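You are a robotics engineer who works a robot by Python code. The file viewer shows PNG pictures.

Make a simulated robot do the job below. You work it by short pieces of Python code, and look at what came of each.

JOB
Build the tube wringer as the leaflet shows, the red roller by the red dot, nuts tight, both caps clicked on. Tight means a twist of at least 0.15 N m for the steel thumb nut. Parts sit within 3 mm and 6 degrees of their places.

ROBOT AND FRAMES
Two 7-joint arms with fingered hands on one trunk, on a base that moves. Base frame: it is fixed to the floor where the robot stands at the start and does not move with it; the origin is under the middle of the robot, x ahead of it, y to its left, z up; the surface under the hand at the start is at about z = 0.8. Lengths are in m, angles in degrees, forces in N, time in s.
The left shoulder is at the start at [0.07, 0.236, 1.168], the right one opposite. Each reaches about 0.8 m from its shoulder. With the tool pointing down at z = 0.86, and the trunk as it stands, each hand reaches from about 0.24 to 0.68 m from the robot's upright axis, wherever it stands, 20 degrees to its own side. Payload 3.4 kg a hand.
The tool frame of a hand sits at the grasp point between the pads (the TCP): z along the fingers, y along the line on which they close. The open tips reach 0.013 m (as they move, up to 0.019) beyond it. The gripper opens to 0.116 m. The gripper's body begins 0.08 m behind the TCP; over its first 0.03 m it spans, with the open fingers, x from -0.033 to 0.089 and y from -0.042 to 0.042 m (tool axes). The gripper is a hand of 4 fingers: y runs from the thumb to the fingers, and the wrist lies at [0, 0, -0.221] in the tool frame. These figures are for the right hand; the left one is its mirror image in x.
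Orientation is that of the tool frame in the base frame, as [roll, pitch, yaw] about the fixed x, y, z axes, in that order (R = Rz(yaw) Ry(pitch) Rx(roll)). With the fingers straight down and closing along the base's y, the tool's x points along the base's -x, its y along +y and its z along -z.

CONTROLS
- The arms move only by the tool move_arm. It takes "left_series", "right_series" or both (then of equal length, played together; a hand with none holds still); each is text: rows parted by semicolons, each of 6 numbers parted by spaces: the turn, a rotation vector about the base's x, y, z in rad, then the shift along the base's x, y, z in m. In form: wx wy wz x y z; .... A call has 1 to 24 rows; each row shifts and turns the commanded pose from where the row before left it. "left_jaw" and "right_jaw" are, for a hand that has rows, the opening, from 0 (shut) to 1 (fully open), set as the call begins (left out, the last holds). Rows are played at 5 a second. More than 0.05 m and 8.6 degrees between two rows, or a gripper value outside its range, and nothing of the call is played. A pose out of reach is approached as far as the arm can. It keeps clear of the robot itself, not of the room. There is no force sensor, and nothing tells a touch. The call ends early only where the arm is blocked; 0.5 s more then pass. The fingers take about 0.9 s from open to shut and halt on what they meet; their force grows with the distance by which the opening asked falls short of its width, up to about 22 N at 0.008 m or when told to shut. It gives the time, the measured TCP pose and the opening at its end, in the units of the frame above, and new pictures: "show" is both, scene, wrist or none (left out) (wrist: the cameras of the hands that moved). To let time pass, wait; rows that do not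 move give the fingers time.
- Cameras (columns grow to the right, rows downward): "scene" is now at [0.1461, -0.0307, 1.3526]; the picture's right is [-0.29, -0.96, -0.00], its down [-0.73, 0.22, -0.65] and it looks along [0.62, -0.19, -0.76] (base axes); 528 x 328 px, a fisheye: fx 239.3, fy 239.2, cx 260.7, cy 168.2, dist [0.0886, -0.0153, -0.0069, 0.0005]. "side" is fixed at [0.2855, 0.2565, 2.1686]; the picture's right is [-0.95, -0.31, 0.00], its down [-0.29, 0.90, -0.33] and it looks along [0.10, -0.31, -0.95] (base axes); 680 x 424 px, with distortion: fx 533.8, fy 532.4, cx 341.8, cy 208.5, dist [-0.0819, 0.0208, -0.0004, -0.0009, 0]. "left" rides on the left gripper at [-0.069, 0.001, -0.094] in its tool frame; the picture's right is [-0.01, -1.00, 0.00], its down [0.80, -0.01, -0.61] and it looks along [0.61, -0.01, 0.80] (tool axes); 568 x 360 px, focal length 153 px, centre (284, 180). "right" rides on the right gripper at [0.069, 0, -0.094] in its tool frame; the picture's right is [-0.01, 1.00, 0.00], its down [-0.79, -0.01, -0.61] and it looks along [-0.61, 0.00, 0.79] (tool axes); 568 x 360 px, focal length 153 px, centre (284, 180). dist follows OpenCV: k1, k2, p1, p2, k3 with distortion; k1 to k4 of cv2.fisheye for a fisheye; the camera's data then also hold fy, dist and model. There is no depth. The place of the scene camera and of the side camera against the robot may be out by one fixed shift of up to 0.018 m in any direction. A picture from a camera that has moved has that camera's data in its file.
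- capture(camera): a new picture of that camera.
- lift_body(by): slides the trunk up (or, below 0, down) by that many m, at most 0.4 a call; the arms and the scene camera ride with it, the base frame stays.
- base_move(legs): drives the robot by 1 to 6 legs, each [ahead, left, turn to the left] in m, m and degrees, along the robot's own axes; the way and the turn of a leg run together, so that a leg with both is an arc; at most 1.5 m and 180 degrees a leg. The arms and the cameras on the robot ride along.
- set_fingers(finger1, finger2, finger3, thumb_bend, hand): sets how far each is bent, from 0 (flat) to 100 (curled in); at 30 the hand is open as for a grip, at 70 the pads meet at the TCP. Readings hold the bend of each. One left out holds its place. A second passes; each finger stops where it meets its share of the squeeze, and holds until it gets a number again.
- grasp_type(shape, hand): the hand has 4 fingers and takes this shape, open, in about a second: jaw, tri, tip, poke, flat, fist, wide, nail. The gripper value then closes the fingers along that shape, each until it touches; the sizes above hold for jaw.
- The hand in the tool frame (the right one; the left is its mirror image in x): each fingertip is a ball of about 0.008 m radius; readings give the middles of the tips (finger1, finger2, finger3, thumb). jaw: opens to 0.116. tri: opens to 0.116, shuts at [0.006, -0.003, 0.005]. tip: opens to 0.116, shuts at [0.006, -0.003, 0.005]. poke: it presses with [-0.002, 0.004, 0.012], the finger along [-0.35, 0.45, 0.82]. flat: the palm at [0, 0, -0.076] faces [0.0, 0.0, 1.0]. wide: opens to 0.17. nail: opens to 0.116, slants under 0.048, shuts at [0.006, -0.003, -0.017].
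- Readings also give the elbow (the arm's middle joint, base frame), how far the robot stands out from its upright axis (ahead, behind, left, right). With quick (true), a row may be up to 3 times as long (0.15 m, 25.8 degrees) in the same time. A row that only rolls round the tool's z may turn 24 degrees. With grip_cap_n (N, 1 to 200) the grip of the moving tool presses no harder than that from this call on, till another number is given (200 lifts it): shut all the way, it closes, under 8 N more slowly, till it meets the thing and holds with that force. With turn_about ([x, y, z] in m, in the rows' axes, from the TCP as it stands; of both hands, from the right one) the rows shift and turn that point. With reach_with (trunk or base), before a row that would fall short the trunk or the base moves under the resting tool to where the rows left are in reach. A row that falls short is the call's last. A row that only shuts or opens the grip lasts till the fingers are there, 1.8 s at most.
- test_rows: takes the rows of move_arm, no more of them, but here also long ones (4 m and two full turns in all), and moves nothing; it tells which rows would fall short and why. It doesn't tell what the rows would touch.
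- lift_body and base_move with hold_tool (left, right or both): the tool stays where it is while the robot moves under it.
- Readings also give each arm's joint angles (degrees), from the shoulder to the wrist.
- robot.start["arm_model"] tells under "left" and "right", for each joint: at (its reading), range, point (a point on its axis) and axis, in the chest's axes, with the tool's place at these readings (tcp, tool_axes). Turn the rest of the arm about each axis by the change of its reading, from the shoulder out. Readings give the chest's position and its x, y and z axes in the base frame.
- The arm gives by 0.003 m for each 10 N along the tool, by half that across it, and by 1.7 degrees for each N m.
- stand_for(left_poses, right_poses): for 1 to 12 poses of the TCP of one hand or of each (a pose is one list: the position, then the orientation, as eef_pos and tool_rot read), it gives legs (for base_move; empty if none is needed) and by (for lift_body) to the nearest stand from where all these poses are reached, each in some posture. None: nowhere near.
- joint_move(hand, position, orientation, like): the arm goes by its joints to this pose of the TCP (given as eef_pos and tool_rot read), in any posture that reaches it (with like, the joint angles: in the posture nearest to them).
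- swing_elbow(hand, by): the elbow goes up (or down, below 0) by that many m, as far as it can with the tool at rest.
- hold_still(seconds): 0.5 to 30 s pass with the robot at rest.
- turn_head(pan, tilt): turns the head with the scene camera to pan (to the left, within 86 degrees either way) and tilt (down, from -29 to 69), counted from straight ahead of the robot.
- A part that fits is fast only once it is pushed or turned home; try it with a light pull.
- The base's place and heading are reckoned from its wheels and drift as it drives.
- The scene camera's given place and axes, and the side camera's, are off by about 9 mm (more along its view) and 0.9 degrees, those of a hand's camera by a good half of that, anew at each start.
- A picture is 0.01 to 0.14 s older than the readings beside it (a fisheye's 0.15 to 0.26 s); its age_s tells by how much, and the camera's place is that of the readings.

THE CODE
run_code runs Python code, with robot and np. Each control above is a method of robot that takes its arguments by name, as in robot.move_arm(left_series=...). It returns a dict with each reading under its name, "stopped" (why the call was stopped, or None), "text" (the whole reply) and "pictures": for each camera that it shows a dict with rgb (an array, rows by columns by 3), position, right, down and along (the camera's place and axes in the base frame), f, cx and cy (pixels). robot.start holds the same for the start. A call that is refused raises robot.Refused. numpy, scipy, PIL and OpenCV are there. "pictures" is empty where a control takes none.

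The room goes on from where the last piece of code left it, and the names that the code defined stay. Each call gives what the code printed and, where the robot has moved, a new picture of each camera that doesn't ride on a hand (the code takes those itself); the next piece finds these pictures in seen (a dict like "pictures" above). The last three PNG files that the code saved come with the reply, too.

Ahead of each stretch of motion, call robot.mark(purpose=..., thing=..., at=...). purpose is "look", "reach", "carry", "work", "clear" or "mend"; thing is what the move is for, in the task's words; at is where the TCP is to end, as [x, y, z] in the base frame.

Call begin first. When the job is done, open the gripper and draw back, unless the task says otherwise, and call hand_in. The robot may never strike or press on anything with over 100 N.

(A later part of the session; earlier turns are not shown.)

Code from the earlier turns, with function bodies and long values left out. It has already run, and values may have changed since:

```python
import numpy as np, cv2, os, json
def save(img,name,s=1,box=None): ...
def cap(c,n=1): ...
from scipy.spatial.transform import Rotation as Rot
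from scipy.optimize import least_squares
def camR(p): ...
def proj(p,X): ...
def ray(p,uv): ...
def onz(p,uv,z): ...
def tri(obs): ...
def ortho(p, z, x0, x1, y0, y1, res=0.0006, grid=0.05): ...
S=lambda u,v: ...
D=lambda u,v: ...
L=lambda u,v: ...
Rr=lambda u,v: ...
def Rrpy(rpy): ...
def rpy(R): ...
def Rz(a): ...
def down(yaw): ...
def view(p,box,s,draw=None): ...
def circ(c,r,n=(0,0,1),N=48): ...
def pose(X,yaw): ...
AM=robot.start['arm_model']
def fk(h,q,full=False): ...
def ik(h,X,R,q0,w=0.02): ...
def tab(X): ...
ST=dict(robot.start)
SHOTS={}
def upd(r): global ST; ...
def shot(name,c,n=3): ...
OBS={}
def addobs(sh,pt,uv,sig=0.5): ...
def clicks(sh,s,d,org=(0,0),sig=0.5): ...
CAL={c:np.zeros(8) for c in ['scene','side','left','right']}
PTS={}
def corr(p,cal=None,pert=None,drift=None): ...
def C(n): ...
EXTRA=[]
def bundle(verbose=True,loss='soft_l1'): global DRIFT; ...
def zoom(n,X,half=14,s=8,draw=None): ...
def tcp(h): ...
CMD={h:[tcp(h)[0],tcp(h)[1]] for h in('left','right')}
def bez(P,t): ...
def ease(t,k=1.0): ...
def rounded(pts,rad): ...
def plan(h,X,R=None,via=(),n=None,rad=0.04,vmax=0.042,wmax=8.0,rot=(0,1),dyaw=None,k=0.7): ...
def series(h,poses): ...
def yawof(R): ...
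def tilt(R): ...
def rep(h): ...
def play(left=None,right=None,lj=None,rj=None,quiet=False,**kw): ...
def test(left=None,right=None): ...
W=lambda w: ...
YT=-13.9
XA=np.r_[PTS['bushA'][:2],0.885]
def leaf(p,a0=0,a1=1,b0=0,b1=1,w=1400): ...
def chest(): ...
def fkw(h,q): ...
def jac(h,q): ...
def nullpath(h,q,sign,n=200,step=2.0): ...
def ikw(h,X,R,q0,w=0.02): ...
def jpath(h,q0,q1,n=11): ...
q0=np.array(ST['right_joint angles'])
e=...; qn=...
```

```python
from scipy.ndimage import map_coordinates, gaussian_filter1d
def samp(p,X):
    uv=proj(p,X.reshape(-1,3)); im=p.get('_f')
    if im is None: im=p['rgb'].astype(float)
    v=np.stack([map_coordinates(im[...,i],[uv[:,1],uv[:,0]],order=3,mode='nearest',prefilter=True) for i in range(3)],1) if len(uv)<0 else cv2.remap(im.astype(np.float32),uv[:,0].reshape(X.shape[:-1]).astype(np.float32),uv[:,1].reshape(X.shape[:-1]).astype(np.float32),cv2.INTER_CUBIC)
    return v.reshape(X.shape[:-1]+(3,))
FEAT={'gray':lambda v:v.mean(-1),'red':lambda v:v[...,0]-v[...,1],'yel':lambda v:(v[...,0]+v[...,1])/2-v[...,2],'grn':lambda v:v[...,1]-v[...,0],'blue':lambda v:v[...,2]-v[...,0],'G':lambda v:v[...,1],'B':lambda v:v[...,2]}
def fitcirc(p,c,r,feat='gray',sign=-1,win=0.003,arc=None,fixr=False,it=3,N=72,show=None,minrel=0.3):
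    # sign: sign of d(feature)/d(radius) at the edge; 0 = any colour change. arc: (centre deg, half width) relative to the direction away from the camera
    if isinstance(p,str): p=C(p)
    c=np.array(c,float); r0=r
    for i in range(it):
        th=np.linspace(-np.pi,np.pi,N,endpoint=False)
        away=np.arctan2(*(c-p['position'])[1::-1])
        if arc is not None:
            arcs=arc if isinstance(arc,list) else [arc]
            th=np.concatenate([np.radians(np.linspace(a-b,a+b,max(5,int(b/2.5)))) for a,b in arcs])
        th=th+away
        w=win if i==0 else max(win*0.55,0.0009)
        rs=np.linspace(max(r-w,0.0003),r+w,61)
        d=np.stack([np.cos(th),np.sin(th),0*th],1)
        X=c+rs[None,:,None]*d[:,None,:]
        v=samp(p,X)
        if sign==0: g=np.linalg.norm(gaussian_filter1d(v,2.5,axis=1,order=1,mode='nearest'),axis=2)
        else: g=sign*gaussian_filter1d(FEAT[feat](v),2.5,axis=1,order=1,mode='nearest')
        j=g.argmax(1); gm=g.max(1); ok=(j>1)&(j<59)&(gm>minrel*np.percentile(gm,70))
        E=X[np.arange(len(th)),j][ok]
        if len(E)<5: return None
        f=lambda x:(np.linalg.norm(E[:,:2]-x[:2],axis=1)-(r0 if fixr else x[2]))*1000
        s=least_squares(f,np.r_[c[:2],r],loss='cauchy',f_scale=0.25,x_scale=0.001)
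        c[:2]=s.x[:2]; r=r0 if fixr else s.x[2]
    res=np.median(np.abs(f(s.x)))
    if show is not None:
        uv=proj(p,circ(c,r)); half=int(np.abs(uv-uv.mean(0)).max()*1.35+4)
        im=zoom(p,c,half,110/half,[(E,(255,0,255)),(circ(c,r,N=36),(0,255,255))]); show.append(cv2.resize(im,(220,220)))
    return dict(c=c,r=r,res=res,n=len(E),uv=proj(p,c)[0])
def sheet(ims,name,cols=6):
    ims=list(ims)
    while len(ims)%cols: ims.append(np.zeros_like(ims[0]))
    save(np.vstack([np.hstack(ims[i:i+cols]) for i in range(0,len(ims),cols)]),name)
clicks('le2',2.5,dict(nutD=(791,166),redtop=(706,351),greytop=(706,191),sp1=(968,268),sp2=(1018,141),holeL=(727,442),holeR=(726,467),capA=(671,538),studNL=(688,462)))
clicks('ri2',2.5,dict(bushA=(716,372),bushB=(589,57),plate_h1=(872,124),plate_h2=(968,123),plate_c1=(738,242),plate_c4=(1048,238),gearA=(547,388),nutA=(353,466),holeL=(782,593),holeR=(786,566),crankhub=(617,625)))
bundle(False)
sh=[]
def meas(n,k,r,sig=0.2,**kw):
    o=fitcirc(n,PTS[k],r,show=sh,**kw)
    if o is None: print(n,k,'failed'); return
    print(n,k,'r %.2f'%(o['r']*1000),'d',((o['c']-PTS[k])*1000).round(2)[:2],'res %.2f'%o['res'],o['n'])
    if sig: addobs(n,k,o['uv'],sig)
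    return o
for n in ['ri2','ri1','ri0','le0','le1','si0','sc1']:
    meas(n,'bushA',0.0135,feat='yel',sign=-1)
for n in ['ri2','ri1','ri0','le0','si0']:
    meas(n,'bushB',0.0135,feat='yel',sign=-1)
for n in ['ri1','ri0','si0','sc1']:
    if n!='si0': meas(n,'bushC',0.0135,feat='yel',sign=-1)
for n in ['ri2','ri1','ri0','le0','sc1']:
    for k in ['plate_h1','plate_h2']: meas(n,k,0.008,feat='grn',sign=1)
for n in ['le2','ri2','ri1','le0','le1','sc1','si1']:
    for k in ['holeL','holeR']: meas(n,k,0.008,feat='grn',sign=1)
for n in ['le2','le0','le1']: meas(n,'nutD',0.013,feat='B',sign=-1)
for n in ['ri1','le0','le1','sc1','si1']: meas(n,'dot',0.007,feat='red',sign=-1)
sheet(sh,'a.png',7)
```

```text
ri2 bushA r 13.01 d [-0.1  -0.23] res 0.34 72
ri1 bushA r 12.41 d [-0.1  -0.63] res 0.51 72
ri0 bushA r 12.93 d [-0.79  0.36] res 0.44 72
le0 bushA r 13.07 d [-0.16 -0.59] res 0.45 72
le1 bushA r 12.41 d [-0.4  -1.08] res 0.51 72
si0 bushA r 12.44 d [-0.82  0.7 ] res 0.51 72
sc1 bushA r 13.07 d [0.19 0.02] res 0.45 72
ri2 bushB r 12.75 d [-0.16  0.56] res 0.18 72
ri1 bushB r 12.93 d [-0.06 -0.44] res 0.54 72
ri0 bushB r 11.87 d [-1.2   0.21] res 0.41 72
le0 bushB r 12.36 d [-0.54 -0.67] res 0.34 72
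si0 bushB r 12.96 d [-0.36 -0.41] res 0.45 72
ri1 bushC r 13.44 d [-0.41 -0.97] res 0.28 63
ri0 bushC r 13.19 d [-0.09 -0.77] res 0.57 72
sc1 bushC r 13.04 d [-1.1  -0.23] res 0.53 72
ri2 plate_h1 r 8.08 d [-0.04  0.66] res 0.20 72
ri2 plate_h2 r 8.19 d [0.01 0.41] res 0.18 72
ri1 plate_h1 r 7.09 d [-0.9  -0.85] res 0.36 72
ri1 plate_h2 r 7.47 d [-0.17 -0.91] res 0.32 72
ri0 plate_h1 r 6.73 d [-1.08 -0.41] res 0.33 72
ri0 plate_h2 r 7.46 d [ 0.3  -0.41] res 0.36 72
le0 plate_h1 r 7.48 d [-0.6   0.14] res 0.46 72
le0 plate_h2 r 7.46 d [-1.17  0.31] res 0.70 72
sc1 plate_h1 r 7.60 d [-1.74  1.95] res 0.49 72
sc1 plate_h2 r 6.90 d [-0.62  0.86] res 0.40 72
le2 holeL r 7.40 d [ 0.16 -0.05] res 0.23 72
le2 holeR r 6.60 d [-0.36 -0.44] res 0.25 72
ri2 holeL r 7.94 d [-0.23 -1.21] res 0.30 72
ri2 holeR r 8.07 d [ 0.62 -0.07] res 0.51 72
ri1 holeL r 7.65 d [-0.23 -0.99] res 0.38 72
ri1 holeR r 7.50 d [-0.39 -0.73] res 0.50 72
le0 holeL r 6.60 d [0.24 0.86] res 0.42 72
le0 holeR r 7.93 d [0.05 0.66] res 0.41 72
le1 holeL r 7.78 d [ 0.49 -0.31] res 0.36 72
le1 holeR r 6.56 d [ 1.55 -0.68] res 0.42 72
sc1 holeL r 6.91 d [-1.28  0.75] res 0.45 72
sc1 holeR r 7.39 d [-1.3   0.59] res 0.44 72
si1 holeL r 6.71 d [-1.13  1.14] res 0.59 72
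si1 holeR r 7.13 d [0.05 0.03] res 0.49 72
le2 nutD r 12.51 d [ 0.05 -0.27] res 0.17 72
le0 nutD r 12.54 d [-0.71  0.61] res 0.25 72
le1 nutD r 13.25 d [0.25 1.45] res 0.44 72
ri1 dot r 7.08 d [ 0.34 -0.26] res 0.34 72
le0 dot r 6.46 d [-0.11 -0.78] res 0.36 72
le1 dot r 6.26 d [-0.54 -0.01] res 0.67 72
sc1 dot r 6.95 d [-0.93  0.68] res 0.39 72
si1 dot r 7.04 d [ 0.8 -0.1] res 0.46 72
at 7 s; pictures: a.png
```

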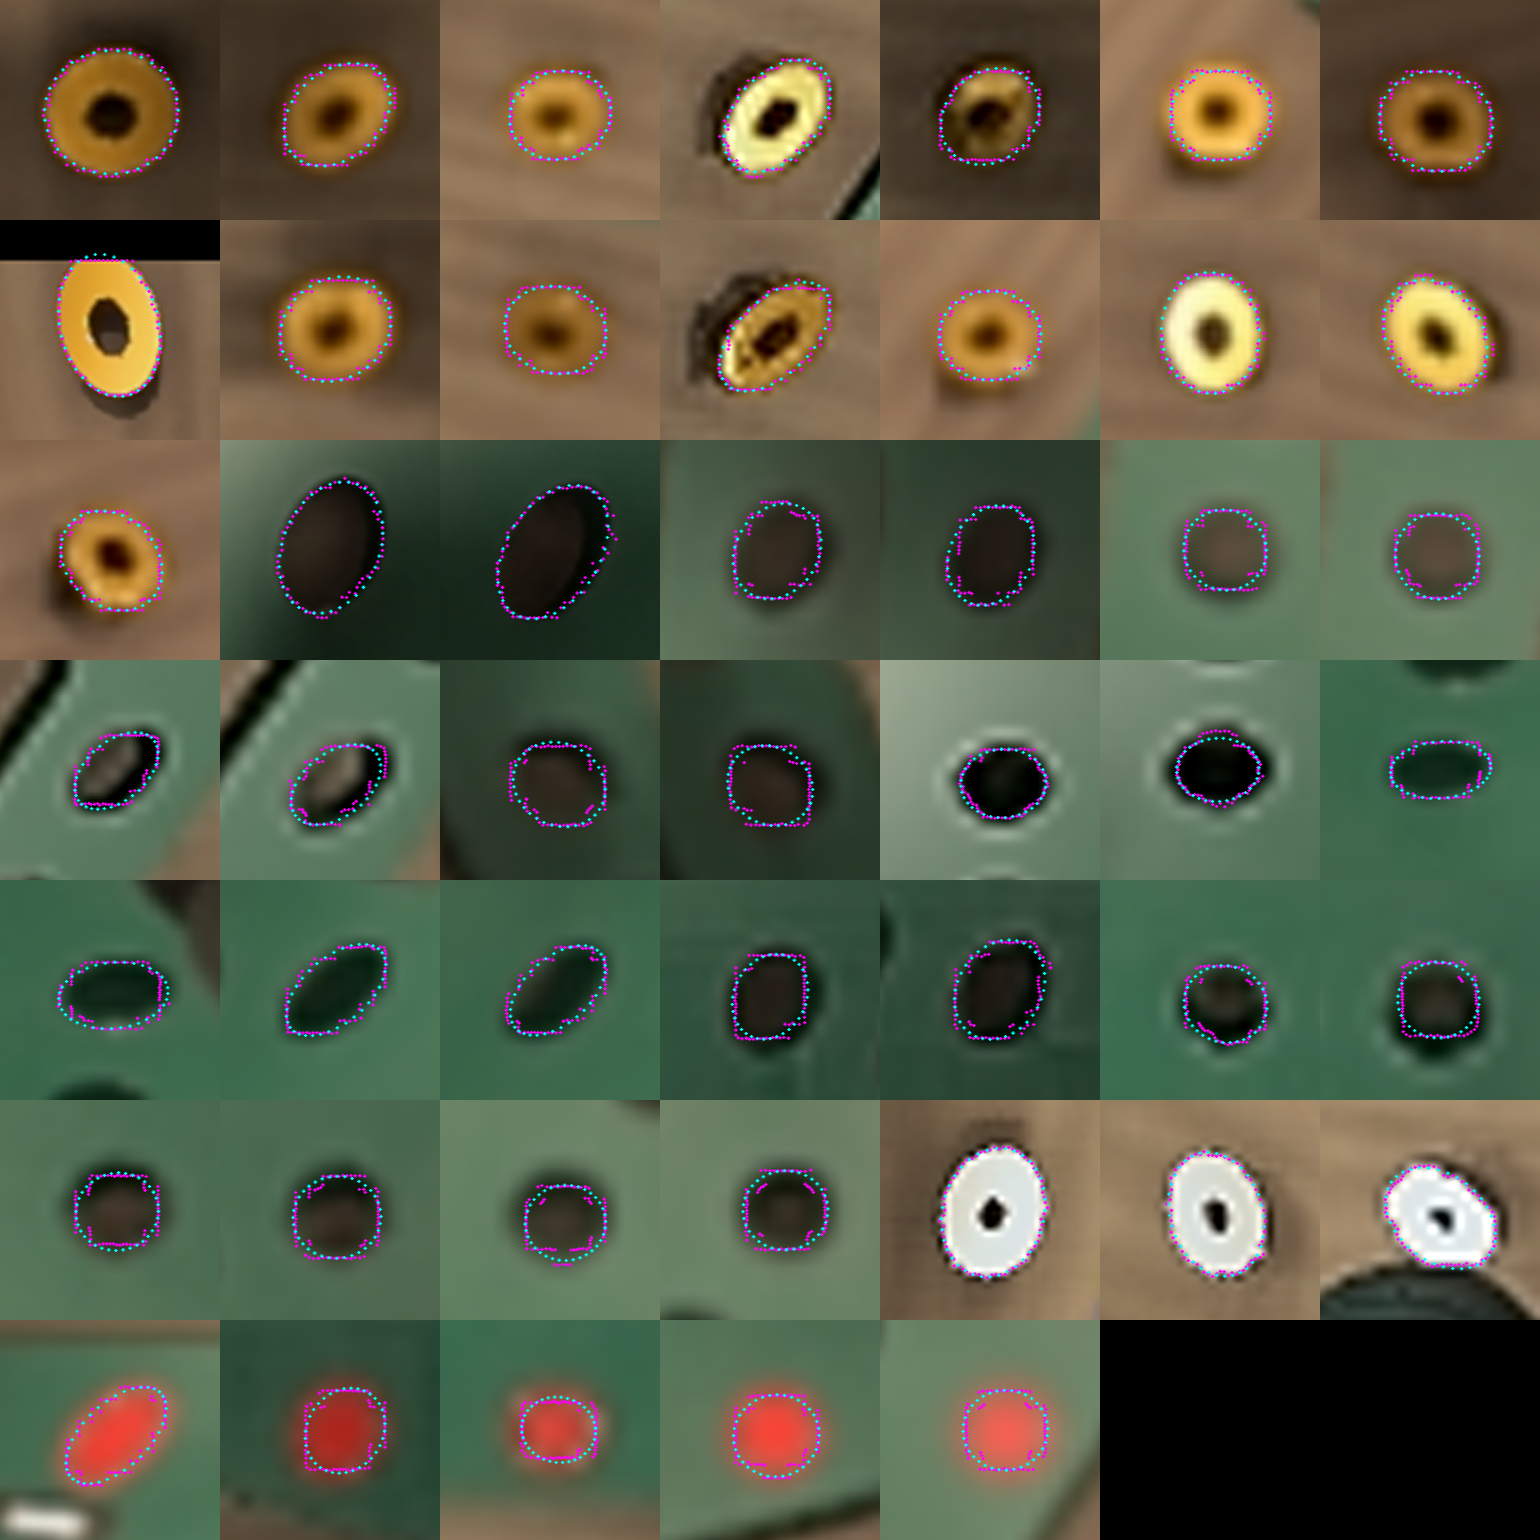

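```python
from scipy.ndimage import gaussian_filter, spline_filter
_cache={}
def samp(p,X):
    key=id(p['rgb'])
    if key not in _cache:
        im=p['rgb'].astype(float)
        _cache[key]=(p['rgb'],[spline_filter(gaussian_filter(im[...,i],0.6),3) for i in range(3)])
    uv=proj(p,X.reshape(-1,3))
    v=np.stack([map_coordinates(c,[uv[:,1],uv[:,0]],order=3,mode='nearest',prefilter=False) for c in _cache[key][1]],1)
    return v.reshape(X.shape[:-1]+(3,))
FEAT['Y']=lambda v:v@np.array([.299,.587,.114])
FEAT['lY']=lambda v:np.log(np.maximum(v@np.array([.299,.587,.114]),0)+20)
robot.mark(purpose='reach',thing='brass bushing',at=XA.tolist())
r=upd(robot.grasp_type(shape='tip',hand='right')); print(r['text'])
shot('ri3','right',2); save(SHOTS['ri3']['rgb'],'r.png',2.5)
```

```text
time: 8.0
left_eef_pos: [0.4967, -0.0291, 1.0194]
left_tool_rot: [-180.0, -0.1, -104.1]
left_gripper_width: 0.0494
left_shape: jaw
left_bend: [53.0, 53.0, 53.0, 53.0]
left_fingertips: [[-0.0186, 0.0312, 0.0052], [0.0185, 0.0323, 0.0049], [0.0197, -0.0332, 0.0049], [-0.0191, -0.0334, 0.0047]]
left_joint angles: [110.9, 45.2, -94.4, 131.0, -72.2, 88.2, 84.6]
left_elbow: [0.5146, 0.2757, 1.2394]
right_eef_pos: [0.4892, -0.3514, 0.885]
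right_tool_rot: [-179.9, 0.0, -104.1]
right_gripper_width: 0.116
right_shape: tip
right_bend: [31.0, 31.0, 31.0, 30.0]
right_fingertips: [[0.0191, 0.0657, 0.0065], [-0.0191, 0.0651, 0.0062], [-0.0185, -0.0649, 0.0043], [0.0182, -0.0651, 0.0054]]
right_joint angles: [-49.6, 139.1, 32.1, 122.4, -76.5, 51.9, 61.8]
right_elbow: [0.3033, -0.5082, 1.289]
trunk travel left (down, up): [-0.675, 0.265]
robot x, y, heading: [0.1527, -0.0573, -13.8]
stands out: [0.47, 0.263, 0.472, 0.479]
chest position: [0.155, -0.0586, 1.1691]
chest axes: [[0.9712, -0.2381, -0.0025], [0.2381, 0.9713, 0.0002], [0.0023, -0.0008, 1.0]]
head pan, tilt: [-16.9, 49.6]
at 8 s; pictures: scene, side, r.png
```

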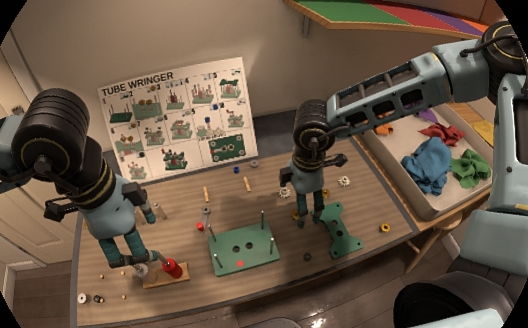

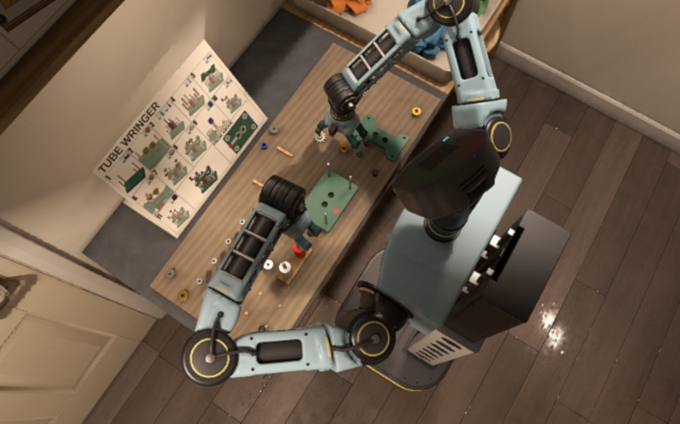

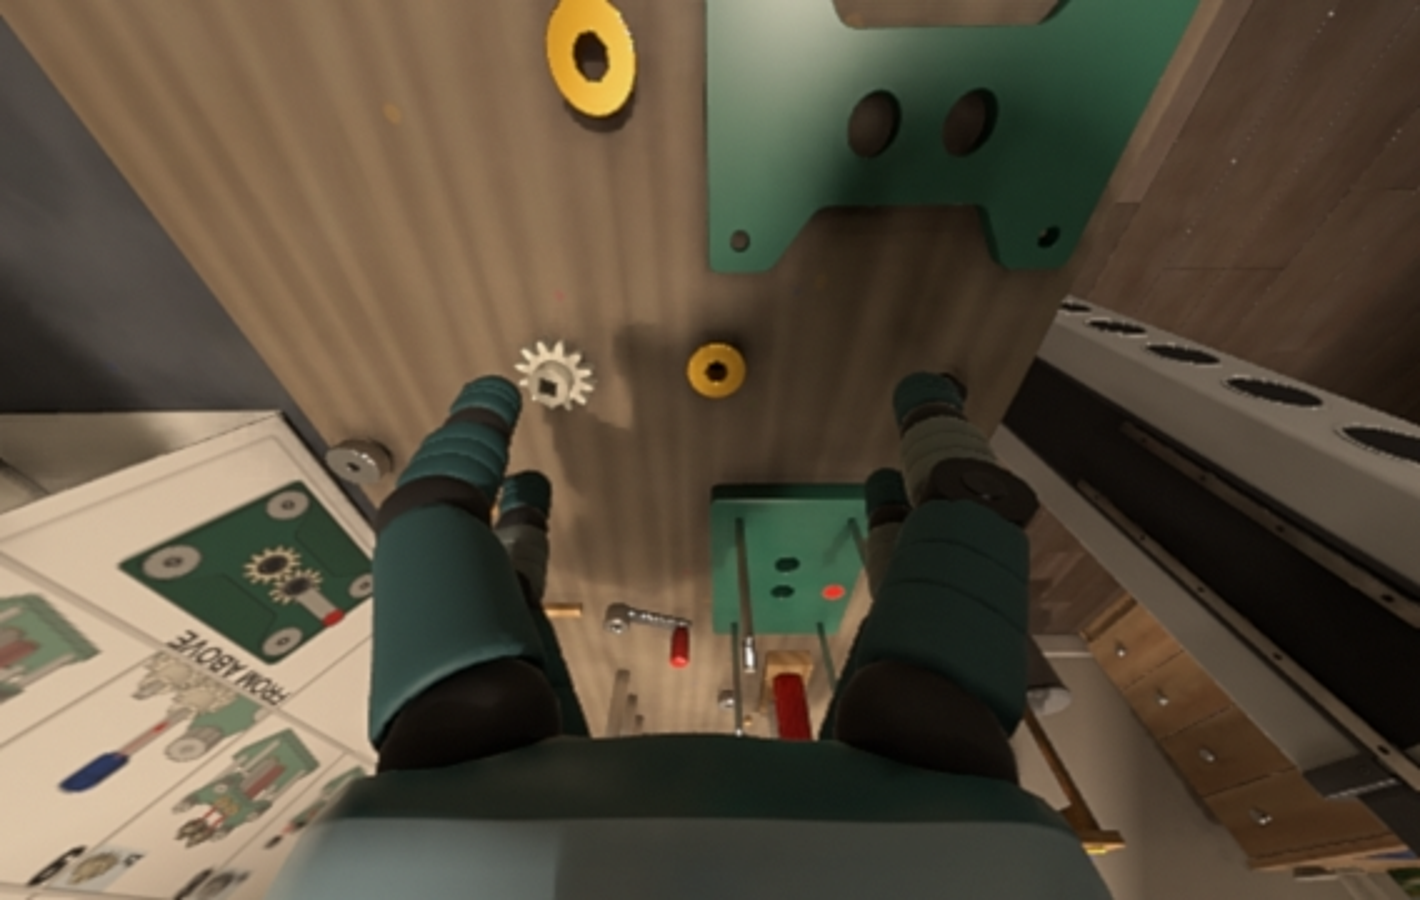

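```python
def pts_of(n): return [k for (s,k) in OBS if s==n]
sh=[]
for n in ['ri2','ri3']:
    meas(n,'bushA',0.0128,feat='Y',sign=-1,win=0.002)
    meas(n,'bushB',0.0128,feat='Y',sign=-1,win=0.002,arc=[(0,110)])
    for k in ['plate_h1','plate_h2']: meas(n,k,0.008,feat='Y',sign=1,win=0.002)
    for k in ['plate_c1','plate_c4']: meas(n,k,0.0035,feat='Y',sign=1,win=0.002)
for n in ['le2','ri2','ri3','ri1','le0','le1']:
    for k in ['holeL','holeR']: meas(n,k,0.008,feat='Y',sign=1,sig=0.25)
for n in ['ri1','ri0','le0']:
    for k in ['plate_h1','plate_h2']: meas(n,k,0.008,feat='Y',sign=1,sig=0.3)
for (s,k) in list(OBS):
    if OBS[(s,k)][1]==0.2 and s not in('ri2','ri3','le2'): OBS[(s,k)]=(OBS[(s,k)][0],0.35)
sd=bundle()
for k in ['bushA','bushB','holeL','holeR','plate_h1','plate_h2','nutD','redtop','matFR','matNR']: print(k,PTS[k],(sd[k]*1000).round(1))
XA=np.r_[PTS['bushA'][:2],0.88]
qn,e=ikw('right',XA,down(YT+90),[62,59,-72,122,-105,92,60])
r=upd(robot.joint_move(hand='right',position=XA.tolist(),orientation=rpy(down(YT+90)).tolist(),like=qn.round(1).tolist()))
CMD['right']=[XA.copy(),down(YT+90)]
print(r['text']); rep('right')
shot('ri4','right',3)
play(right=plan('right',XA-[0,0,0.035],n=4),rj=W(0.036))
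print(ST['right_fingertips'],ST['right_bend'])
shot('ri5','right',3); save(SHOTS['ri5']['rgb'],'r.png',2.5)
shot('sc5','scene',3); save(SHOTS['sc5']['rgb'],'s.png',2.7)
```

```text
ri2 bushA r 12.88 d [-0.16 -0.04] res 0.15 72
ri2 bushB r 12.80 d [-0.36  0.45] res 0.06 36
ri2 plate_h1 r 8.39 d [-0.06  0.36] res 0.04 68
ri2 plate_h2 r 8.34 d [-0.13  0.46] res 0.07 67
ri2 plate_c1 r 3.76 d [-0.18  0.15] res 0.07 72
ri2 plate_c4 r 3.43 d [ 0.1  -0.01] res 0.04 72
ri3 bushA r 12.90 d [-0.08  0.16] res 0.08 72
ri3 bushB r 12.82 d [-0.3   0.55] res 0.04 34
ri3 plate_h1 r 8.42 d [-0.06  0.53] res 0.04 66
ri3 plate_h2 r 8.36 d [-0.11  0.57] res 0.04 69
ri3 plate_c1 r 3.78 d [-0.12  0.29] res 0.04 72
ri3 plate_c4 r 3.50 d [0.11 0.1 ] res 0.08 72
le2 holeL r 8.14 d [ 0.16 -0.09] res 0.17 72
le2 holeR r 8.06 d [-0.05 -0.2 ] res 0.22 72
ri2 holeL r 7.71 d [ 0.17 -1.47] res 0.10 72
ri2 holeR r 7.70 d [-0.12 -1.03] res 0.14 72
ri3 holeL r 7.82 d [ 0.08 -0.83] res 0.11 72
ri3 holeR r 7.83 d [-0.1  -0.48] res 0.11 72
ri1 holeL r 7.76 d [ 0.07 -0.79] res 0.20 72
ri1 holeR r 7.80 d [-0.05 -0.62] res 0.30 72
le0 holeL r 8.30 d [-0.32  0.06] res 0.11 72
le0 holeR r 8.36 d [-0.54  0.06] res 0.21 72
le1 holeL r 8.15 d [0.37 0.26] res 0.19 72
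le1 holeR r 7.98 d [-0.53 -0.05] res 0.11 72
ri1 plate_h1 r 8.32 d [-0.2  -0.18] res 0.11 72
ri1 plate_h2 r 8.19 d [ 0.11 -0.05] res 0.06 72
ri0 plate_h1 r 8.24 d [-0.4  -0.02] res 0.16 72
ri0 plate_h2 r 8.39 d [ 0.28 -0.26] res 0.11 72
le0 plate_h1 r 8.34 d [-0.41  0.33] res 0.11 72
le0 plate_h2 r 8.32 d [-0.46 -0.36] res 0.16 72
scene t [ 7.2  4.2 -0.6] r [-0.6   0.23  0.54] f -0.0001 sd [1.7 2.6 3.3] [0.18 0.18 0.15]
side t [ 7.5 11.1 22.9] r [ 0.25 -0.5   0.09] f 0.0017 sd [6.6 6.5 6.5] [0.26 0.27 0.18]
left t [ 1.8  2.1 -4.9] r [0.07 0.24 0.54] f 0.0 sd [1.2 2.  2.4] [0.16 0.14 0.16]
right t [ 2.9 -6.9 -1.2] r [ 0.05 -0.29  0.02] f 0.0 sd [0.9 1.9 2.3] [0.15 0.15 0.13]
drift [-0.0017  0.0009 -0.0013]
le0 28 med 0.29 pert [ 0.1 -0.   0. ] [-0.    0.   -0.01] [('matNR', 3.2)]
le1 25 med 0.25 pert [-0.2 -0.  -0.1] [0.01 0.02 0.03] []
le2 9 med 0.36 pert [-0.   0.1  0.2] [ 0.02 -0.02 -0.02] []
ri0 22 med 0.46 pert [ 0.  -0.   0.2] [-0.02 -0.04  0.02] []
ri1 23 med 0.21 pert [ 0.1  0.1 -0.1] [ 0.    0.01 -0.04] []
ri2 11 med 0.05 pert [ 0.  -0.1 -0.1] [-0.02  0.01  0.01] []
ri3 8 med 0.02 pert [-0. -0. -0.] [-0.01  0.01  0.  ] []
sc0 36 med 0.34 pert [-0.1  0.   0.1] [ 0.01  0.01 -0.01] []
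sc1 30 med 0.39 pert [ 0.1 -0.1 -0.1] [-0.01 -0.01  0.  ] []
si0 31 med 0.19 pert [ 0.  0. -0.] [ 0. -0.  0.] []
si1 3 med 0.23 pert [-0. -0.  0.] [-0.  0. -0.] []
bushA [ 0.4839 -0.3488  0.8167] [0.7 0.6 3. ]
bushB [ 0.4946 -0.4552  0.8168] [0.8 0.7 3.1]
holeL [ 0.4802 -0.1757  0.8211] [0.7 0.6 2.9]
holeR [ 0.4726 -0.2059  0.8211] [0.7 0.6 2.9]
plate_h1 [ 0.4134 -0.4182  0.8133] [0.7 0.6 3. ]
plate_h2 [ 0.3837 -0.4107  0.8137] [0.6 0.6 3. ]
nutD [0.5648 0.0216 0.8187] [1.1 1.1 3.1]
redtop [ 0.4962 -0.0315  0.9456] [1.  0.9 3. ]
matFR [ 0.624  -0.6808  0.8026] [1.7 2.  3.7]
matNR [ 0.2694 -0.5888  0.8034] [1.1 1.5 3.9]
time: 11.0
left_eef_pos: [0.4963, -0.0286, 1.0192]
left_tool_rot: [179.8, 0.1, -103.6]
left_gripper_width: 0.0494
left_shape: jaw
left_bend: [53.0, 53.0, 53.0, 53.0]
left_fingertips: [[-0.0186, 0.0312, 0.0052], [0.0185, 0.0323, 0.0049], [0.0197, -0.0332, 0.0049], [-0.0191, -0.0334, 0.0047]]
left_joint angles: [110.9, 45.2, -94.6, 131.2, -72.3, 88.1, 85.2]
left_elbow: [0.515, 0.2765, 1.2414]
right_eef_pos: [0.4842, -0.35, 0.8809]
right_tool_rot: [179.9, 0.1, -104.0]
right_gripper_width: 0.1156
right_shape: tip
right_bend: [30.0, 30.0, 30.0, 28.0]
right_fingertips: [[0.0183, 0.0658, 0.0056], [-0.0192, 0.0663, 0.0052], [-0.0191, -0.0661, 0.0047], [0.0193, -0.0657, 0.0055]]
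right_joint angles: [60.3, 59.1, -70.3, 122.9, -105.7, 92.7, 61.0]
right_elbow: [0.2526, -0.5549, 1.0969]
trunk travel left (down, up): [-0.675, 0.265]
robot x, y, heading: [0.1527, -0.0573, -13.8]
stands out: [0.467, 0.263, 0.472, 0.525]
chest position: [0.1559, -0.0577, 1.1674]
chest axes: [[0.9712, -0.2381, -0.0025], [0.2381, 0.9712, 0.0001], [0.0024, -0.0007, 1.0]]
head pan, tilt: [-16.9, 49.6]
right t=11.0 [ 0.4842 -0.35    0.8809] yaw 76.0 err mm [ 0.3 -1.2  0.9] deg [ 0.1  0.1 -0.1] w 0.1156 q [60, 59, -70, 123, -106, 93, 61] chest z 1.1674
["right joints allow a turn about the tool's z of: [110.0, -230.0]"]
right t=12.4 [ 0.4842 -0.3493  0.8451] yaw 75.9 err mm [ 0.3 -0.5  0.1] deg [ 0.3  0.1 -0.2] w 0.0413 q [57, 58, -73, 121, -110, 88, 60] chest z 1.1674
[[0.0187, 0.0271, 0.0039], [-0.0192, 0.0275, 0.0045], [-0.0184, -0.0272, 0.0048], [0.0192, -0.0281, 0.0035]] [57.0, 57.0, 57.0, 55.0]
at 12 s; pictures: scene, side, r.png, s.png
```

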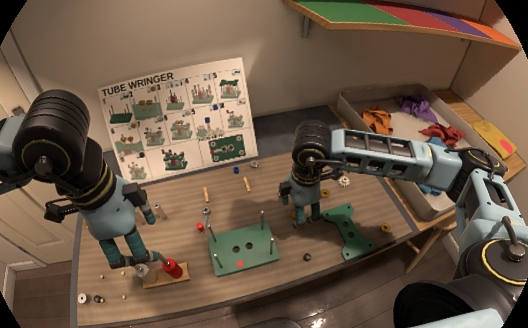

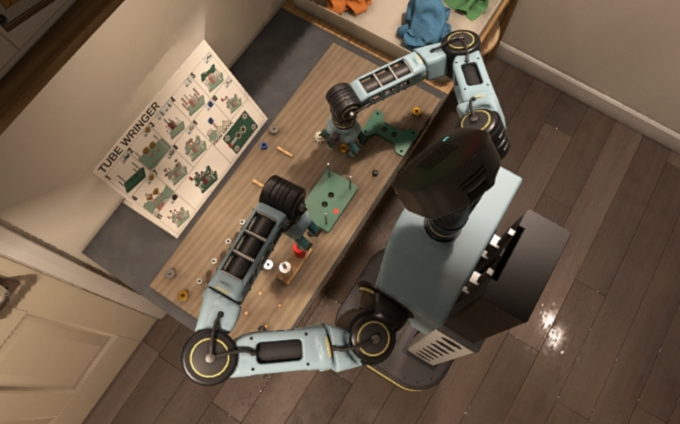

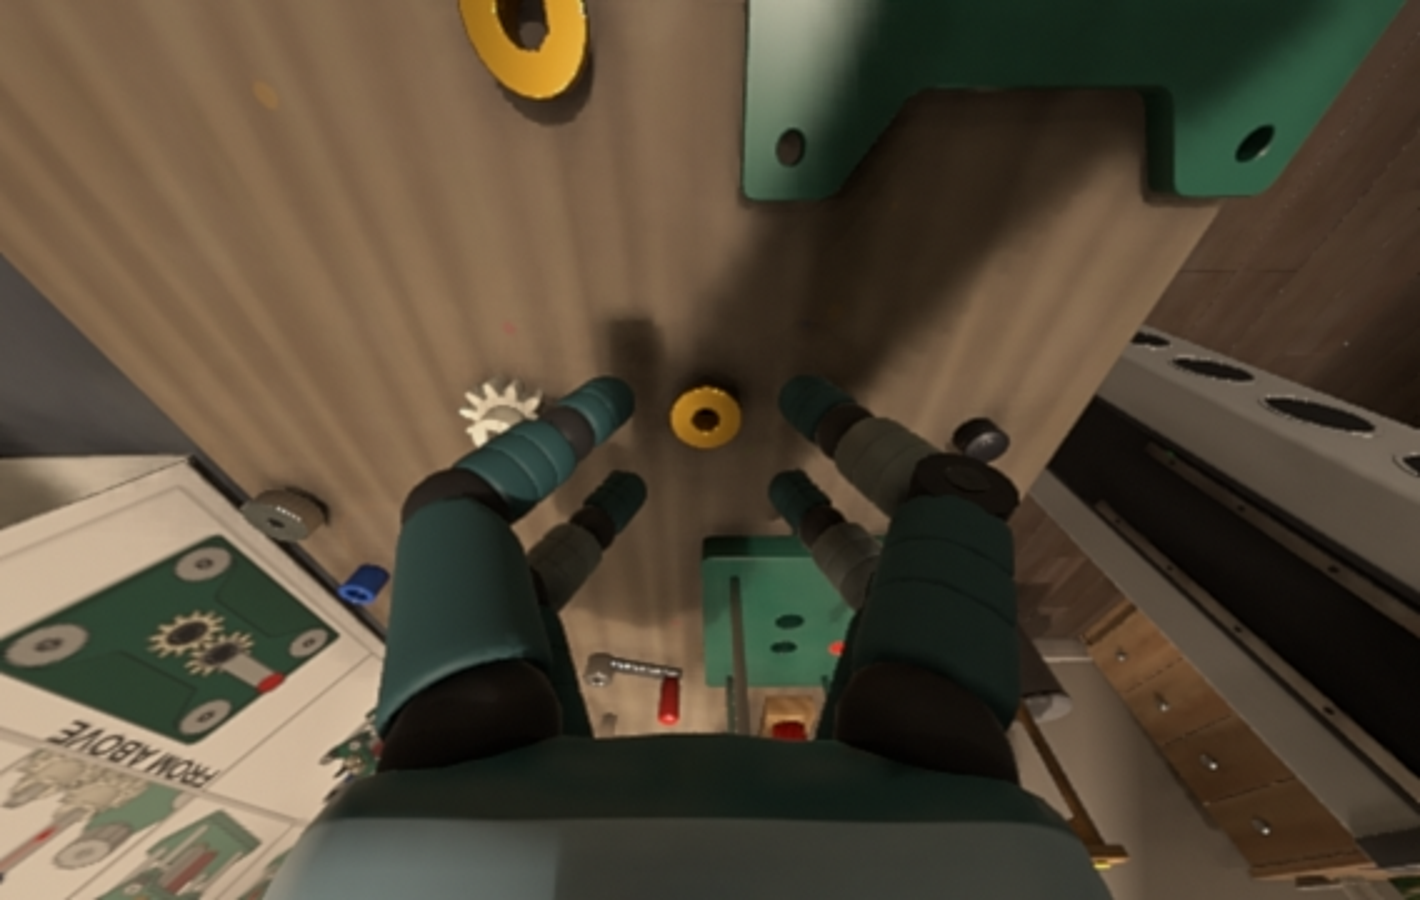

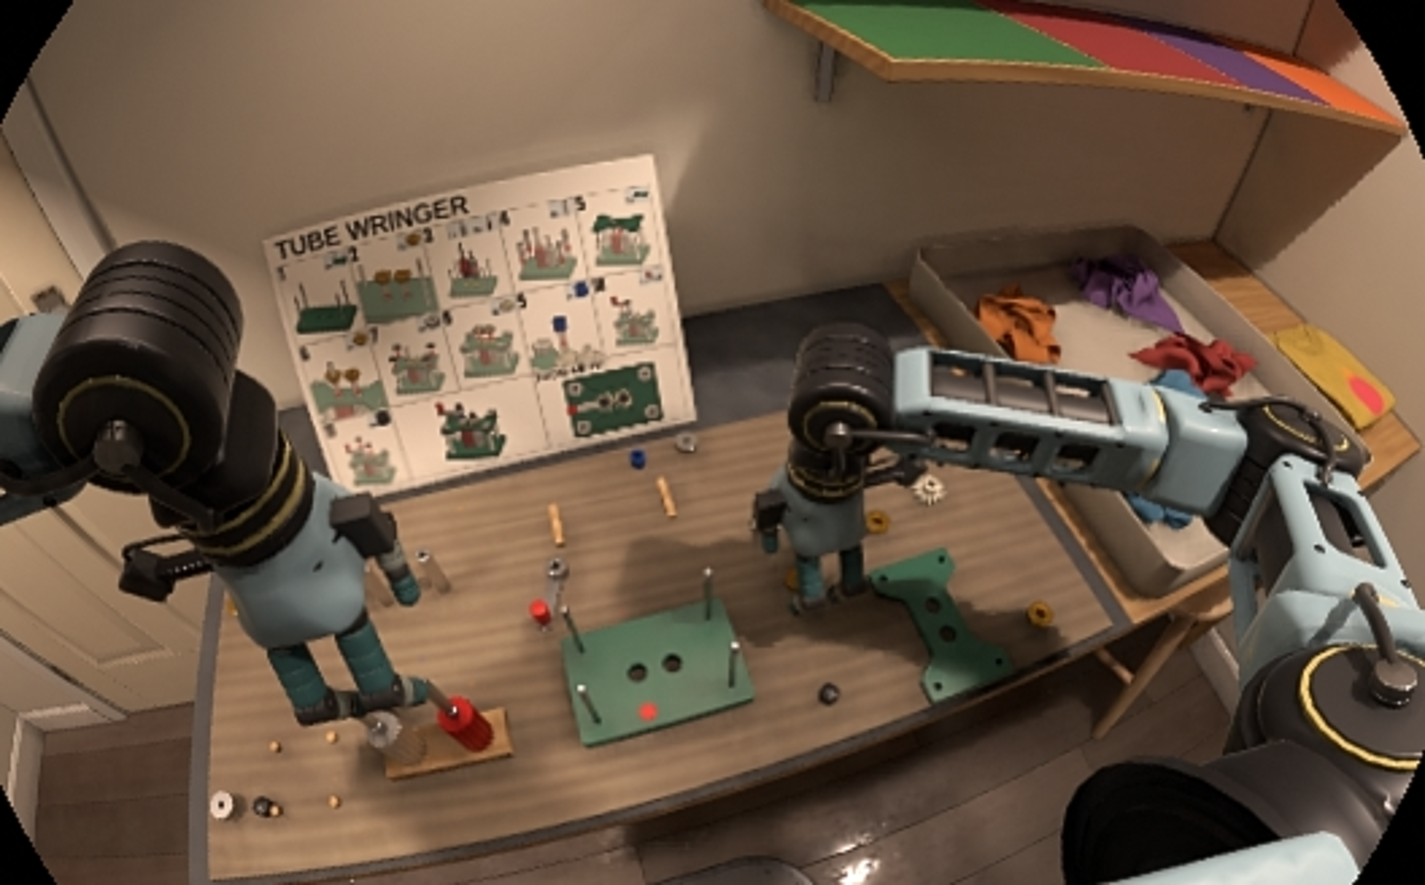

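```python
def mount_obs(n):
    p=SHOTS[n];h=p['cam'];R=Rrpy(p['st'][h+'_tool_rot']); t=np.array(p['st'][h+'_eef_pos'])
    return R.T@(p['position']-t),R.T@camR(p)
for n in SHOTS:
    if SHOTS[n]['cam'] in('left','right'):
        t,R=mount_obs(n); print(n,t,Rot.from_matrix(R).as_euler('xyz',degrees=True).round(2))
def fitball(p,c,r,arc,win=0.004,it=3,show=None,fixr=True):
    # arc: image angle (deg, 0=right, 90=down) centre, half width
    c=np.array(c,float); Rc=camR(p)
    for i in range(it):
        n=c-p['position']; n/=np.linalg.norm(n)
        a=Rc[:,0]-n*(n@Rc[:,0]); a/=np.linalg.norm(a); b=np.cross(n,a)
        th=np.radians(np.linspace(arc[0]-arc[1],arc[0]+arc[1],40))
        d=np.outer(np.cos(th),a)+np.outer(np.sin(th),b)
        w=win if i==0 else 0.0015
        rs=np.linspace(r-w,r+w,61); X=c+rs[None,:,None]*d[:,None,:]
        v=samp(p,X); g=np.linalg.norm(gaussian_filter1d(v,2,axis=1,order=1,mode='nearest'),axis=2)
        j=g.argmax(1); ok=(j>1)&(j<59); E=X[np.arange(40),j][ok]
        e2=np.c_[(E-c)@a,(E-c)@b]
        f=lambda x:(np.linalg.norm(e2-x[:2],axis=1)-(r if fixr else x[2]))*1000
        s=least_squares(f,[0,0,r],loss='cauchy',f_scale=0.2,x_scale=0.001); c=c+a*s.x[0]+b*s.x[1]
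        if not fixr: r=s.x[2]
    if show is not None: show.append(zoom(p,c,22,5,[(E,(255,0,255)),(circ(c,r,n),(0,255,255))]))
    return c,r,np.median(np.abs(f(s.x)))
sh=[]
for n in ['ri2','ri5','le2','ri1','le1']:
    p=C(n); h=p['cam']; R=Rrpy(p['st'][h+'_tool_rot']); t=np.array(p['st'][h+'_eef_pos'])
    for f in p['st'][h+'_fingertips']:
        X=t+R@np.array(f); u=proj(p,X)[0]
        ang=(-35 if u[0]<284 else -145) if n not in('ri1','le1') else (-60 if u[0]<284 else -120)
        c,r,res=fitball(p,X,0.008,(ang,80),show=sh,fixr=False)
        print(n,f,'seen',R.T@(c-t),'r %.2f'%(r*1000),'res %.2f'%res)
sheet(sh,'a.png',4)
```

```text
le0 [-0.0707  0.0004 -0.0927] [-37.42   0.06 -90.57]
ri0 [ 0.0698 -0.0001 -0.0924] [-37.32   0.05  90.52]
le1 [-0.0697  0.0002 -0.0934] [-37.29  -0.02 -90.59]
ri1 [ 0.0697  0.0007 -0.0931] [-37.37   0.07  90.64]
le2 [-0.0677  0.0009 -0.0922] [-37.39   0.02 -90.51]
ri2 [ 0.0685  0.0021 -0.0944] [-37.38  -0.05  90.47]
ri3 [ 0.0684  0.0022 -0.0945] [-37.27  -0.04  90.57]
ri4 [ 0.0684  0.0021 -0.0926] [-37.31   0.1   90.44]
ri5 [ 0.0699  0.0012 -0.0945] [-37.22  -0.07  90.3 ]
ri2 [0.0184, 0.0246, 0.0045] seen [0.0197 0.0267 0.0049] r 7.35 res 0.05
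ri2 [-0.019, 0.025, 0.0045] seen [-0.0172  0.0272  0.0058] r 7.73 res 0.09
ri2 [-0.0192, -0.0254, 0.0038] seen [-0.0175 -0.023   0.0062] r 7.80 res 0.05
ri2 [0.0188, -0.0255, 0.0044] seen [ 0.0193 -0.0222  0.0057] r 7.45 res 0.04
ri5 [0.0187, 0.0271, 0.0039] seen [0.0213 0.0297 0.0049] r 7.23 res 0.04
ri5 [-0.0192, 0.0275, 0.0045] seen [-0.0163  0.0307  0.0066] r 7.78 res 0.07
ri5 [-0.0184, -0.0272, 0.0048] seen [-0.0164 -0.0273  0.0068] r 7.44 res 0.05
ri5 [0.0192, -0.0281, 0.0035] seen [ 0.021  -0.0265  0.0052] r 7.43 res 0.04
le2 [-0.0186, 0.0312, 0.0052] seen [-0.0201  0.0309  0.006 ] r 7.31 res 0.05
le2 [0.0185, 0.0323, 0.0049] seen [0.0163 0.0319 0.0069] r 7.87 res 0.08
le2 [0.0197, -0.0332, 0.0049] seen [ 0.0173 -0.0307  0.0077] r 7.43 res 0.08
le2 [-0.0191, -0.0334, 0.0047] seen [-0.0198 -0.0312  0.0057] r 7.40 res 0.05
ri1 [0.019, 0.0659, 0.0049] seen [0.0201 0.0646 0.0064] r 7.57 res 0.06
ri1 [-0.019, 0.0656, 0.0055] seen [-0.017   0.0651  0.0078] r 7.43 res 0.05
ri1 [-0.019, -0.0665, 0.0049] seen [-0.0171 -0.0642  0.0085] r 7.68 res 0.15
ri1 [0.0193, -0.0662, 0.0049] seen [ 0.0202 -0.065   0.0064] r 9.38 res 0.26
le1 [-0.0185, 0.0657, 0.0045] seen [-0.0209  0.0636  0.0071] r 7.57 res 0.12
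le1 [0.0191, 0.0659, 0.0051] seen [0.0164 0.0648 0.0082] r 7.88 res 0.10
le1 [0.0194, -0.0669, 0.0055] seen [ 0.0171 -0.066   0.0081] r 8.00 res 0.06
le1 [-0.0193, -0.0665, 0.0052] seen [-0.0207 -0.065   0.0069] r 7.73 res 0.07
at 12 s; pictures: a.png
```

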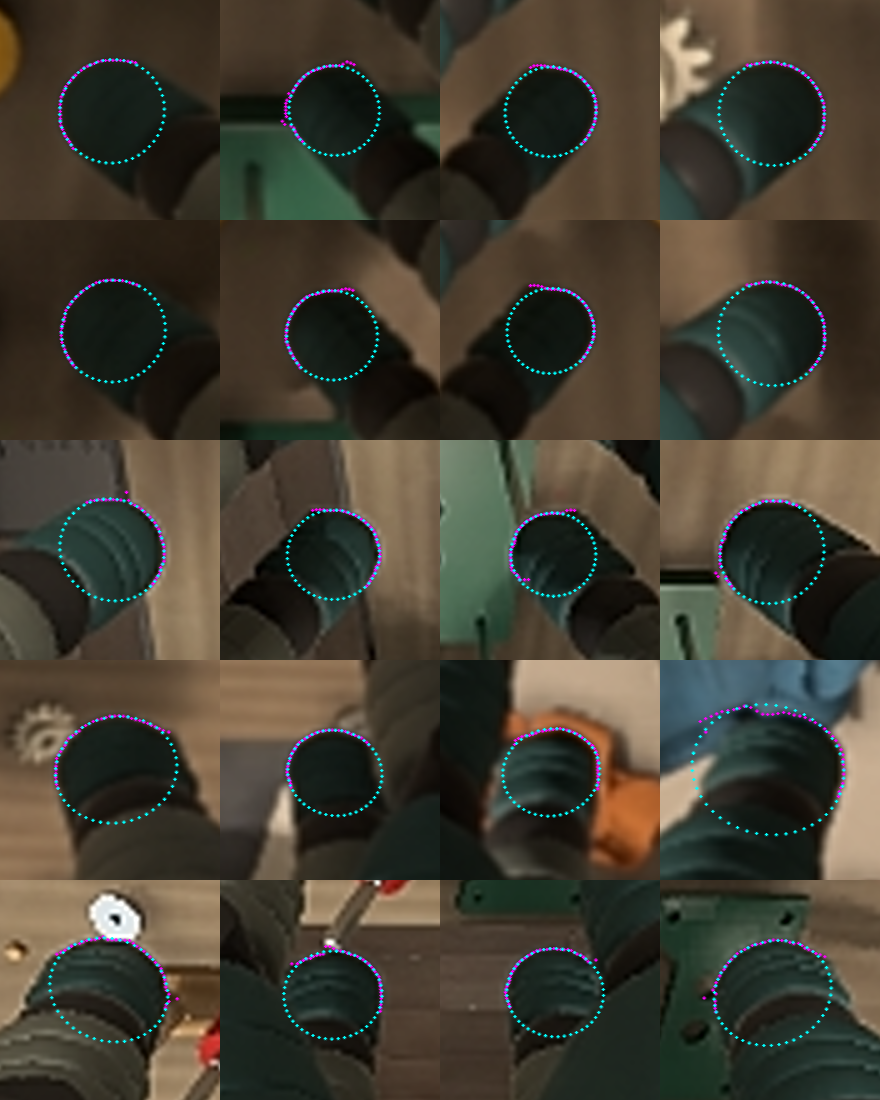

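```python
M0={}
for h,t0 in(('left',[-0.069,0.001,-0.094]),('right',[0.069,0,-0.094])):
    Rs=[mount_obs(n)[1] for n in SHOTS if SHOTS[n]['cam']==h]
    M0[h]=(np.array(t0),Rot.from_matrix(np.array(Rs)).mean().as_matrix())
def toolcam(h,cal=None):
    t,R=M0[h]
    return corr(dict(cam=h,position=t,right=R[:,0],down=R[:,1],along=R[:,2],f=152.8,cx=284.,cy=180.),cal)
def toolof(n):
    p=C(n); q=toolcam(p['cam']); R=camR(p)@camR(q).T
    return p['position']-R@q['position'],R
TIPOBS=[]
for n in ['ri2','ri5','le2','ri1','le1']:
    p=C(n); h=p['cam']; R=Rrpy(p['st'][h+'_tool_rot']); t=np.array(p['st'][h+'_eef_pos'])
    for i,f in enumerate(p['st'][h+'_fingertips']):
        X=t+R@np.array(f); u=proj(p,X)[0]
        ang=(-35 if u[0]<284 else -145) if n not in('ri1','le1') else (-60 if u[0]<284 else -120)
        c,r,res=fitball(p,X,0.0075,(ang,75))
        if n=='ri1' and i==3: continue
        TIPOBS.append((h,np.array([np.sign(f[0])*0.019,f[1],f[2]]),proj(p,c)[0]))
def tipres(Pd,cal,pe):
    out=[]
    for h in('left','right'):
        o=[t for t in TIPOBS if t[0]==h]
        out.append(((proj(toolcam(h,cal[h]),np.array([t[1] for t in o]))-np.array([t[2] for t in o]))/0.9).ravel())
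    return np.concatenate(out)
EXTRA[:]=[tipres]
sh=[]
for n in ['ri4','ri5']:
    meas(n,'bushA',0.0128,feat='Y',sign=-1,win=0.0025,sig=0.15)
    if n=='ri4':
        meas(n,'bushB',0.0128,feat='Y',sign=-1,win=0.002,arc=[(0,110)],sig=0.15)
        for k in ['plate_h1','plate_h2']: meas(n,k,0.0083,feat='Y',sign=1,win=0.002,sig=0.15)
    for k in ['plate_c1','plate_c4']: meas(n,k,0.0035,feat='Y',sign=1,win=0.002,sig=0.15)
    for k in ['holeL','holeR']: meas(n,k,0.008,feat='Y',sign=1,sig=0.2)
clicks('ri5',2.5,dict(nutA=(276,524),blue=(357,594),crankhub=(599,679),knob=(669,720)))
sd=bundle()
print(tipres(None,CAL,None).round(1))
for k in ['bushA','bushB','holeL','holeR','plate_h1','plate_h2','nutD','redtop','matFR','matNR']: print(k,PTS[k],(sd[k]*1000).round(1))
for n in ['ri1','ri2','ri3','ri4','ri5','le1','le2']:
    t,R=toolof(n); h=SHOTS[n]['cam']; print(n,t,((t-SHOTS[n]['st'][h+'_eef_pos'])*1000).round(1),yawof(R).round(2),tilt(R).round(2))
print(CMD)
sheet(sh,'a.png',7)
```

```text
ri4 bushA r 12.83 d [-1.21  0.49] res 0.09 72
ri4 bushB r 12.72 d [-1.29  1.09] res 0.04 32
ri4 plate_h1 r 8.40 d [0.64 0.27] res 0.46 62
ri4 plate_h2 r 6.64 d [-0.26 -1.6 ] res 0.36 50
ri4 plate_c1 r 3.13 d [-1.31 -1.27] res 0.11 37
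ri4 plate_c4 r 2.50 d [-0.29  0.09] res 0.41 42
ri4 holeL r 7.75 d [-1.4  -1.36] res 0.18 72
ri4 holeR r 7.82 d [-1.09 -0.84] res 0.19 72
ri5 bushA r 12.97 d [-0.72 -0.19] res 0.13 68
ri5 plate_c1 r 2.03 d [-1.39 -0.11] res 0.06 36
ri5 plate_c4 r 2.47 d [ 0.85 -0.25] res 0.16 48
ri5 holeL r 7.87 d [-0.89 -0.57] res 0.17 72
ri5 holeR r 7.93 d [-0.89 -0.48] res 0.11 72
scene t [ 7.4  2.8 -3.6] r [-0.51  0.25  0.68] f 0.0001 sd [1.5 1.9 2.5] [0.17 0.15 0.11]
side t [ 9.5 10.5 19.3] r [ 0.26 -0.59  0.24] f 0.0015 sd [6.4 6.3 5.8] [0.25 0.25 0.13]
left t [ 2.8  4.2 -7.9] r [0.12 0.12 0.6 ] f 0.0001 sd [0.4 0.4 0.7] [0.11 0.09 0.12]
right t [ 2.3 -4.7 -4.4] r [ 0.12 -0.27  0.11] f 0.0014 sd [0.3 0.3 0.6] [0.11 0.1  0.09]
drift [-0.0017  0.0013 -0.0013]
le0 28 med 0.30 pert [0.1 0.1 0. ] [0.01 0.   0.  ] [('matNR', 3.2)]
le1 25 med 0.26 pert [-0.2  0.1 -0.1] [0.03 0.02 0.03] []
le2 9 med 0.36 pert [-0.1  0.1  0.2] [ 0.02 -0.02 -0.03] []
ri0 22 med 0.44 pert [-0.  -0.1  0.2] [-0.03 -0.04  0.  ] []
ri1 23 med 0.22 pert [ 0.1  0.1 -0.1] [-0.01  0.01 -0.05] []
ri2 11 med 0.20 pert [-0.3  0.  -0.6] [ 0.02 -0.01  0.03] []
ri3 8 med 0.16 pert [-0.3  0.1 -0.6] [0.01 0.01 0.03] []
ri4 8 med 0.30 pert [ 0.3 -0.3  0.6] [-0.01 -0.07 -0.08] [('plate_h1', 1.4), ('plate_h2', 2.9), ('plate_c1', 1.6)]
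ri5 9 med 0.22 pert [ 0.4 -0.   0.4] [-0.05  0.11  0.02] [('plate_c1', 0.8)]
sc0 36 med 0.34 pert [-0.1  0.   0.1] [ 0.01  0.01 -0.01] []
sc1 30 med 0.40 pert [ 0.1 -0.1 -0.1] [-0.01 -0.01  0.  ] []
si0 31 med 0.21 pert [ 0.  0. -0.] [ 0. -0.  0.] []
si1 3 med 0.23 pert [-0. -0.  0.] [-0.  0. -0.] []
[ 0.8  0.5 -0.4  1.7  1.   1.1  0.   0.2 -1.1  1.2  0.3 -6.   0.3  0.5  0.1  0.1 -0.6 -0.8  0.3  0.5  0.3  1.4 -0.3 -0.4 -2.7 -0.4 -1.6  0.6  3.3  0.5  1.1
  0.3  1.4 -1.1  0.4 -0.4 -0.4  0.7]
bushA [ 0.484  -0.3488  0.8198] [0.3 0.4 0.7]
bushB [ 0.4946 -0.4553  0.8195] [0.4 0.4 1.2]
holeL [ 0.4804 -0.1757  0.8241] [0.4 0.5 0.6]
holeR [ 0.4728 -0.2058  0.8242] [0.4 0.5 0.6]
plate_h1 [ 0.4134 -0.4182  0.816 ] [0.4 0.3 0.8]
plate_h2 [ 0.3834 -0.4108  0.8165] [0.4 0.4 0.7]
nutD [0.5655 0.0216 0.8222] [0.7 0.6 1. ]
redtop [ 0.4967 -0.0315  0.949 ] [0.6 0.6 1. ]
matFR [ 0.6234 -0.6813  0.8057] [1.2 1.8 2.3]
matNR [ 0.2688 -0.5891  0.8056] [0.8 1.4 2.6]
ri1 [ 0.3923 -0.527   1.106 ] [-0.4  0.7 -1. ] -13.79 [0.06 0.03]
ri2 [ 0.4865 -0.3505  0.8846] [-2.2  1.1 -0.1] 75.85 [-0.06 -0.16]
ri3 [ 0.487  -0.3503  0.8849] [-2.2  1.1 -0.1] 75.85 [-0.06 -0.12]
ri4 [ 0.4826 -0.3491  0.8801] [-1.6  0.9 -0.8] 75.97 [0.13 0.09]
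ri5 [ 0.4829 -0.3501  0.8458] [-1.3 -0.8  0.7] 76.11 [0.18 0.18]
le1 [ 0.5922 -0.2364  1.1444] [ 0.4 -0.8 -0.7] -13.74 [0.17 0.01]
le2 [ 0.4962 -0.0303  1.0179] [-0.4 -1.2 -1.6] 75.83 [-0.1   0.01]
{'left': [array([ 0.4969, -0.0296,  1.02  ]), array([[-0.2402, -0.9707, -0.    ],
       [-0.9707,  0.2402,  0.    ],
       [ 0.    ,  0.    , -1.    ]])], 'right': [array([ 0.4839, -0.3488,  0.845 ]), array([[-0.2402, -0.9707, -0.    ],
       [-0.9707,  0.2402,  0.    ],
       [ 0.    ,  0.    , -1.    ]])]}
at 12 s; pictures: a.png
```

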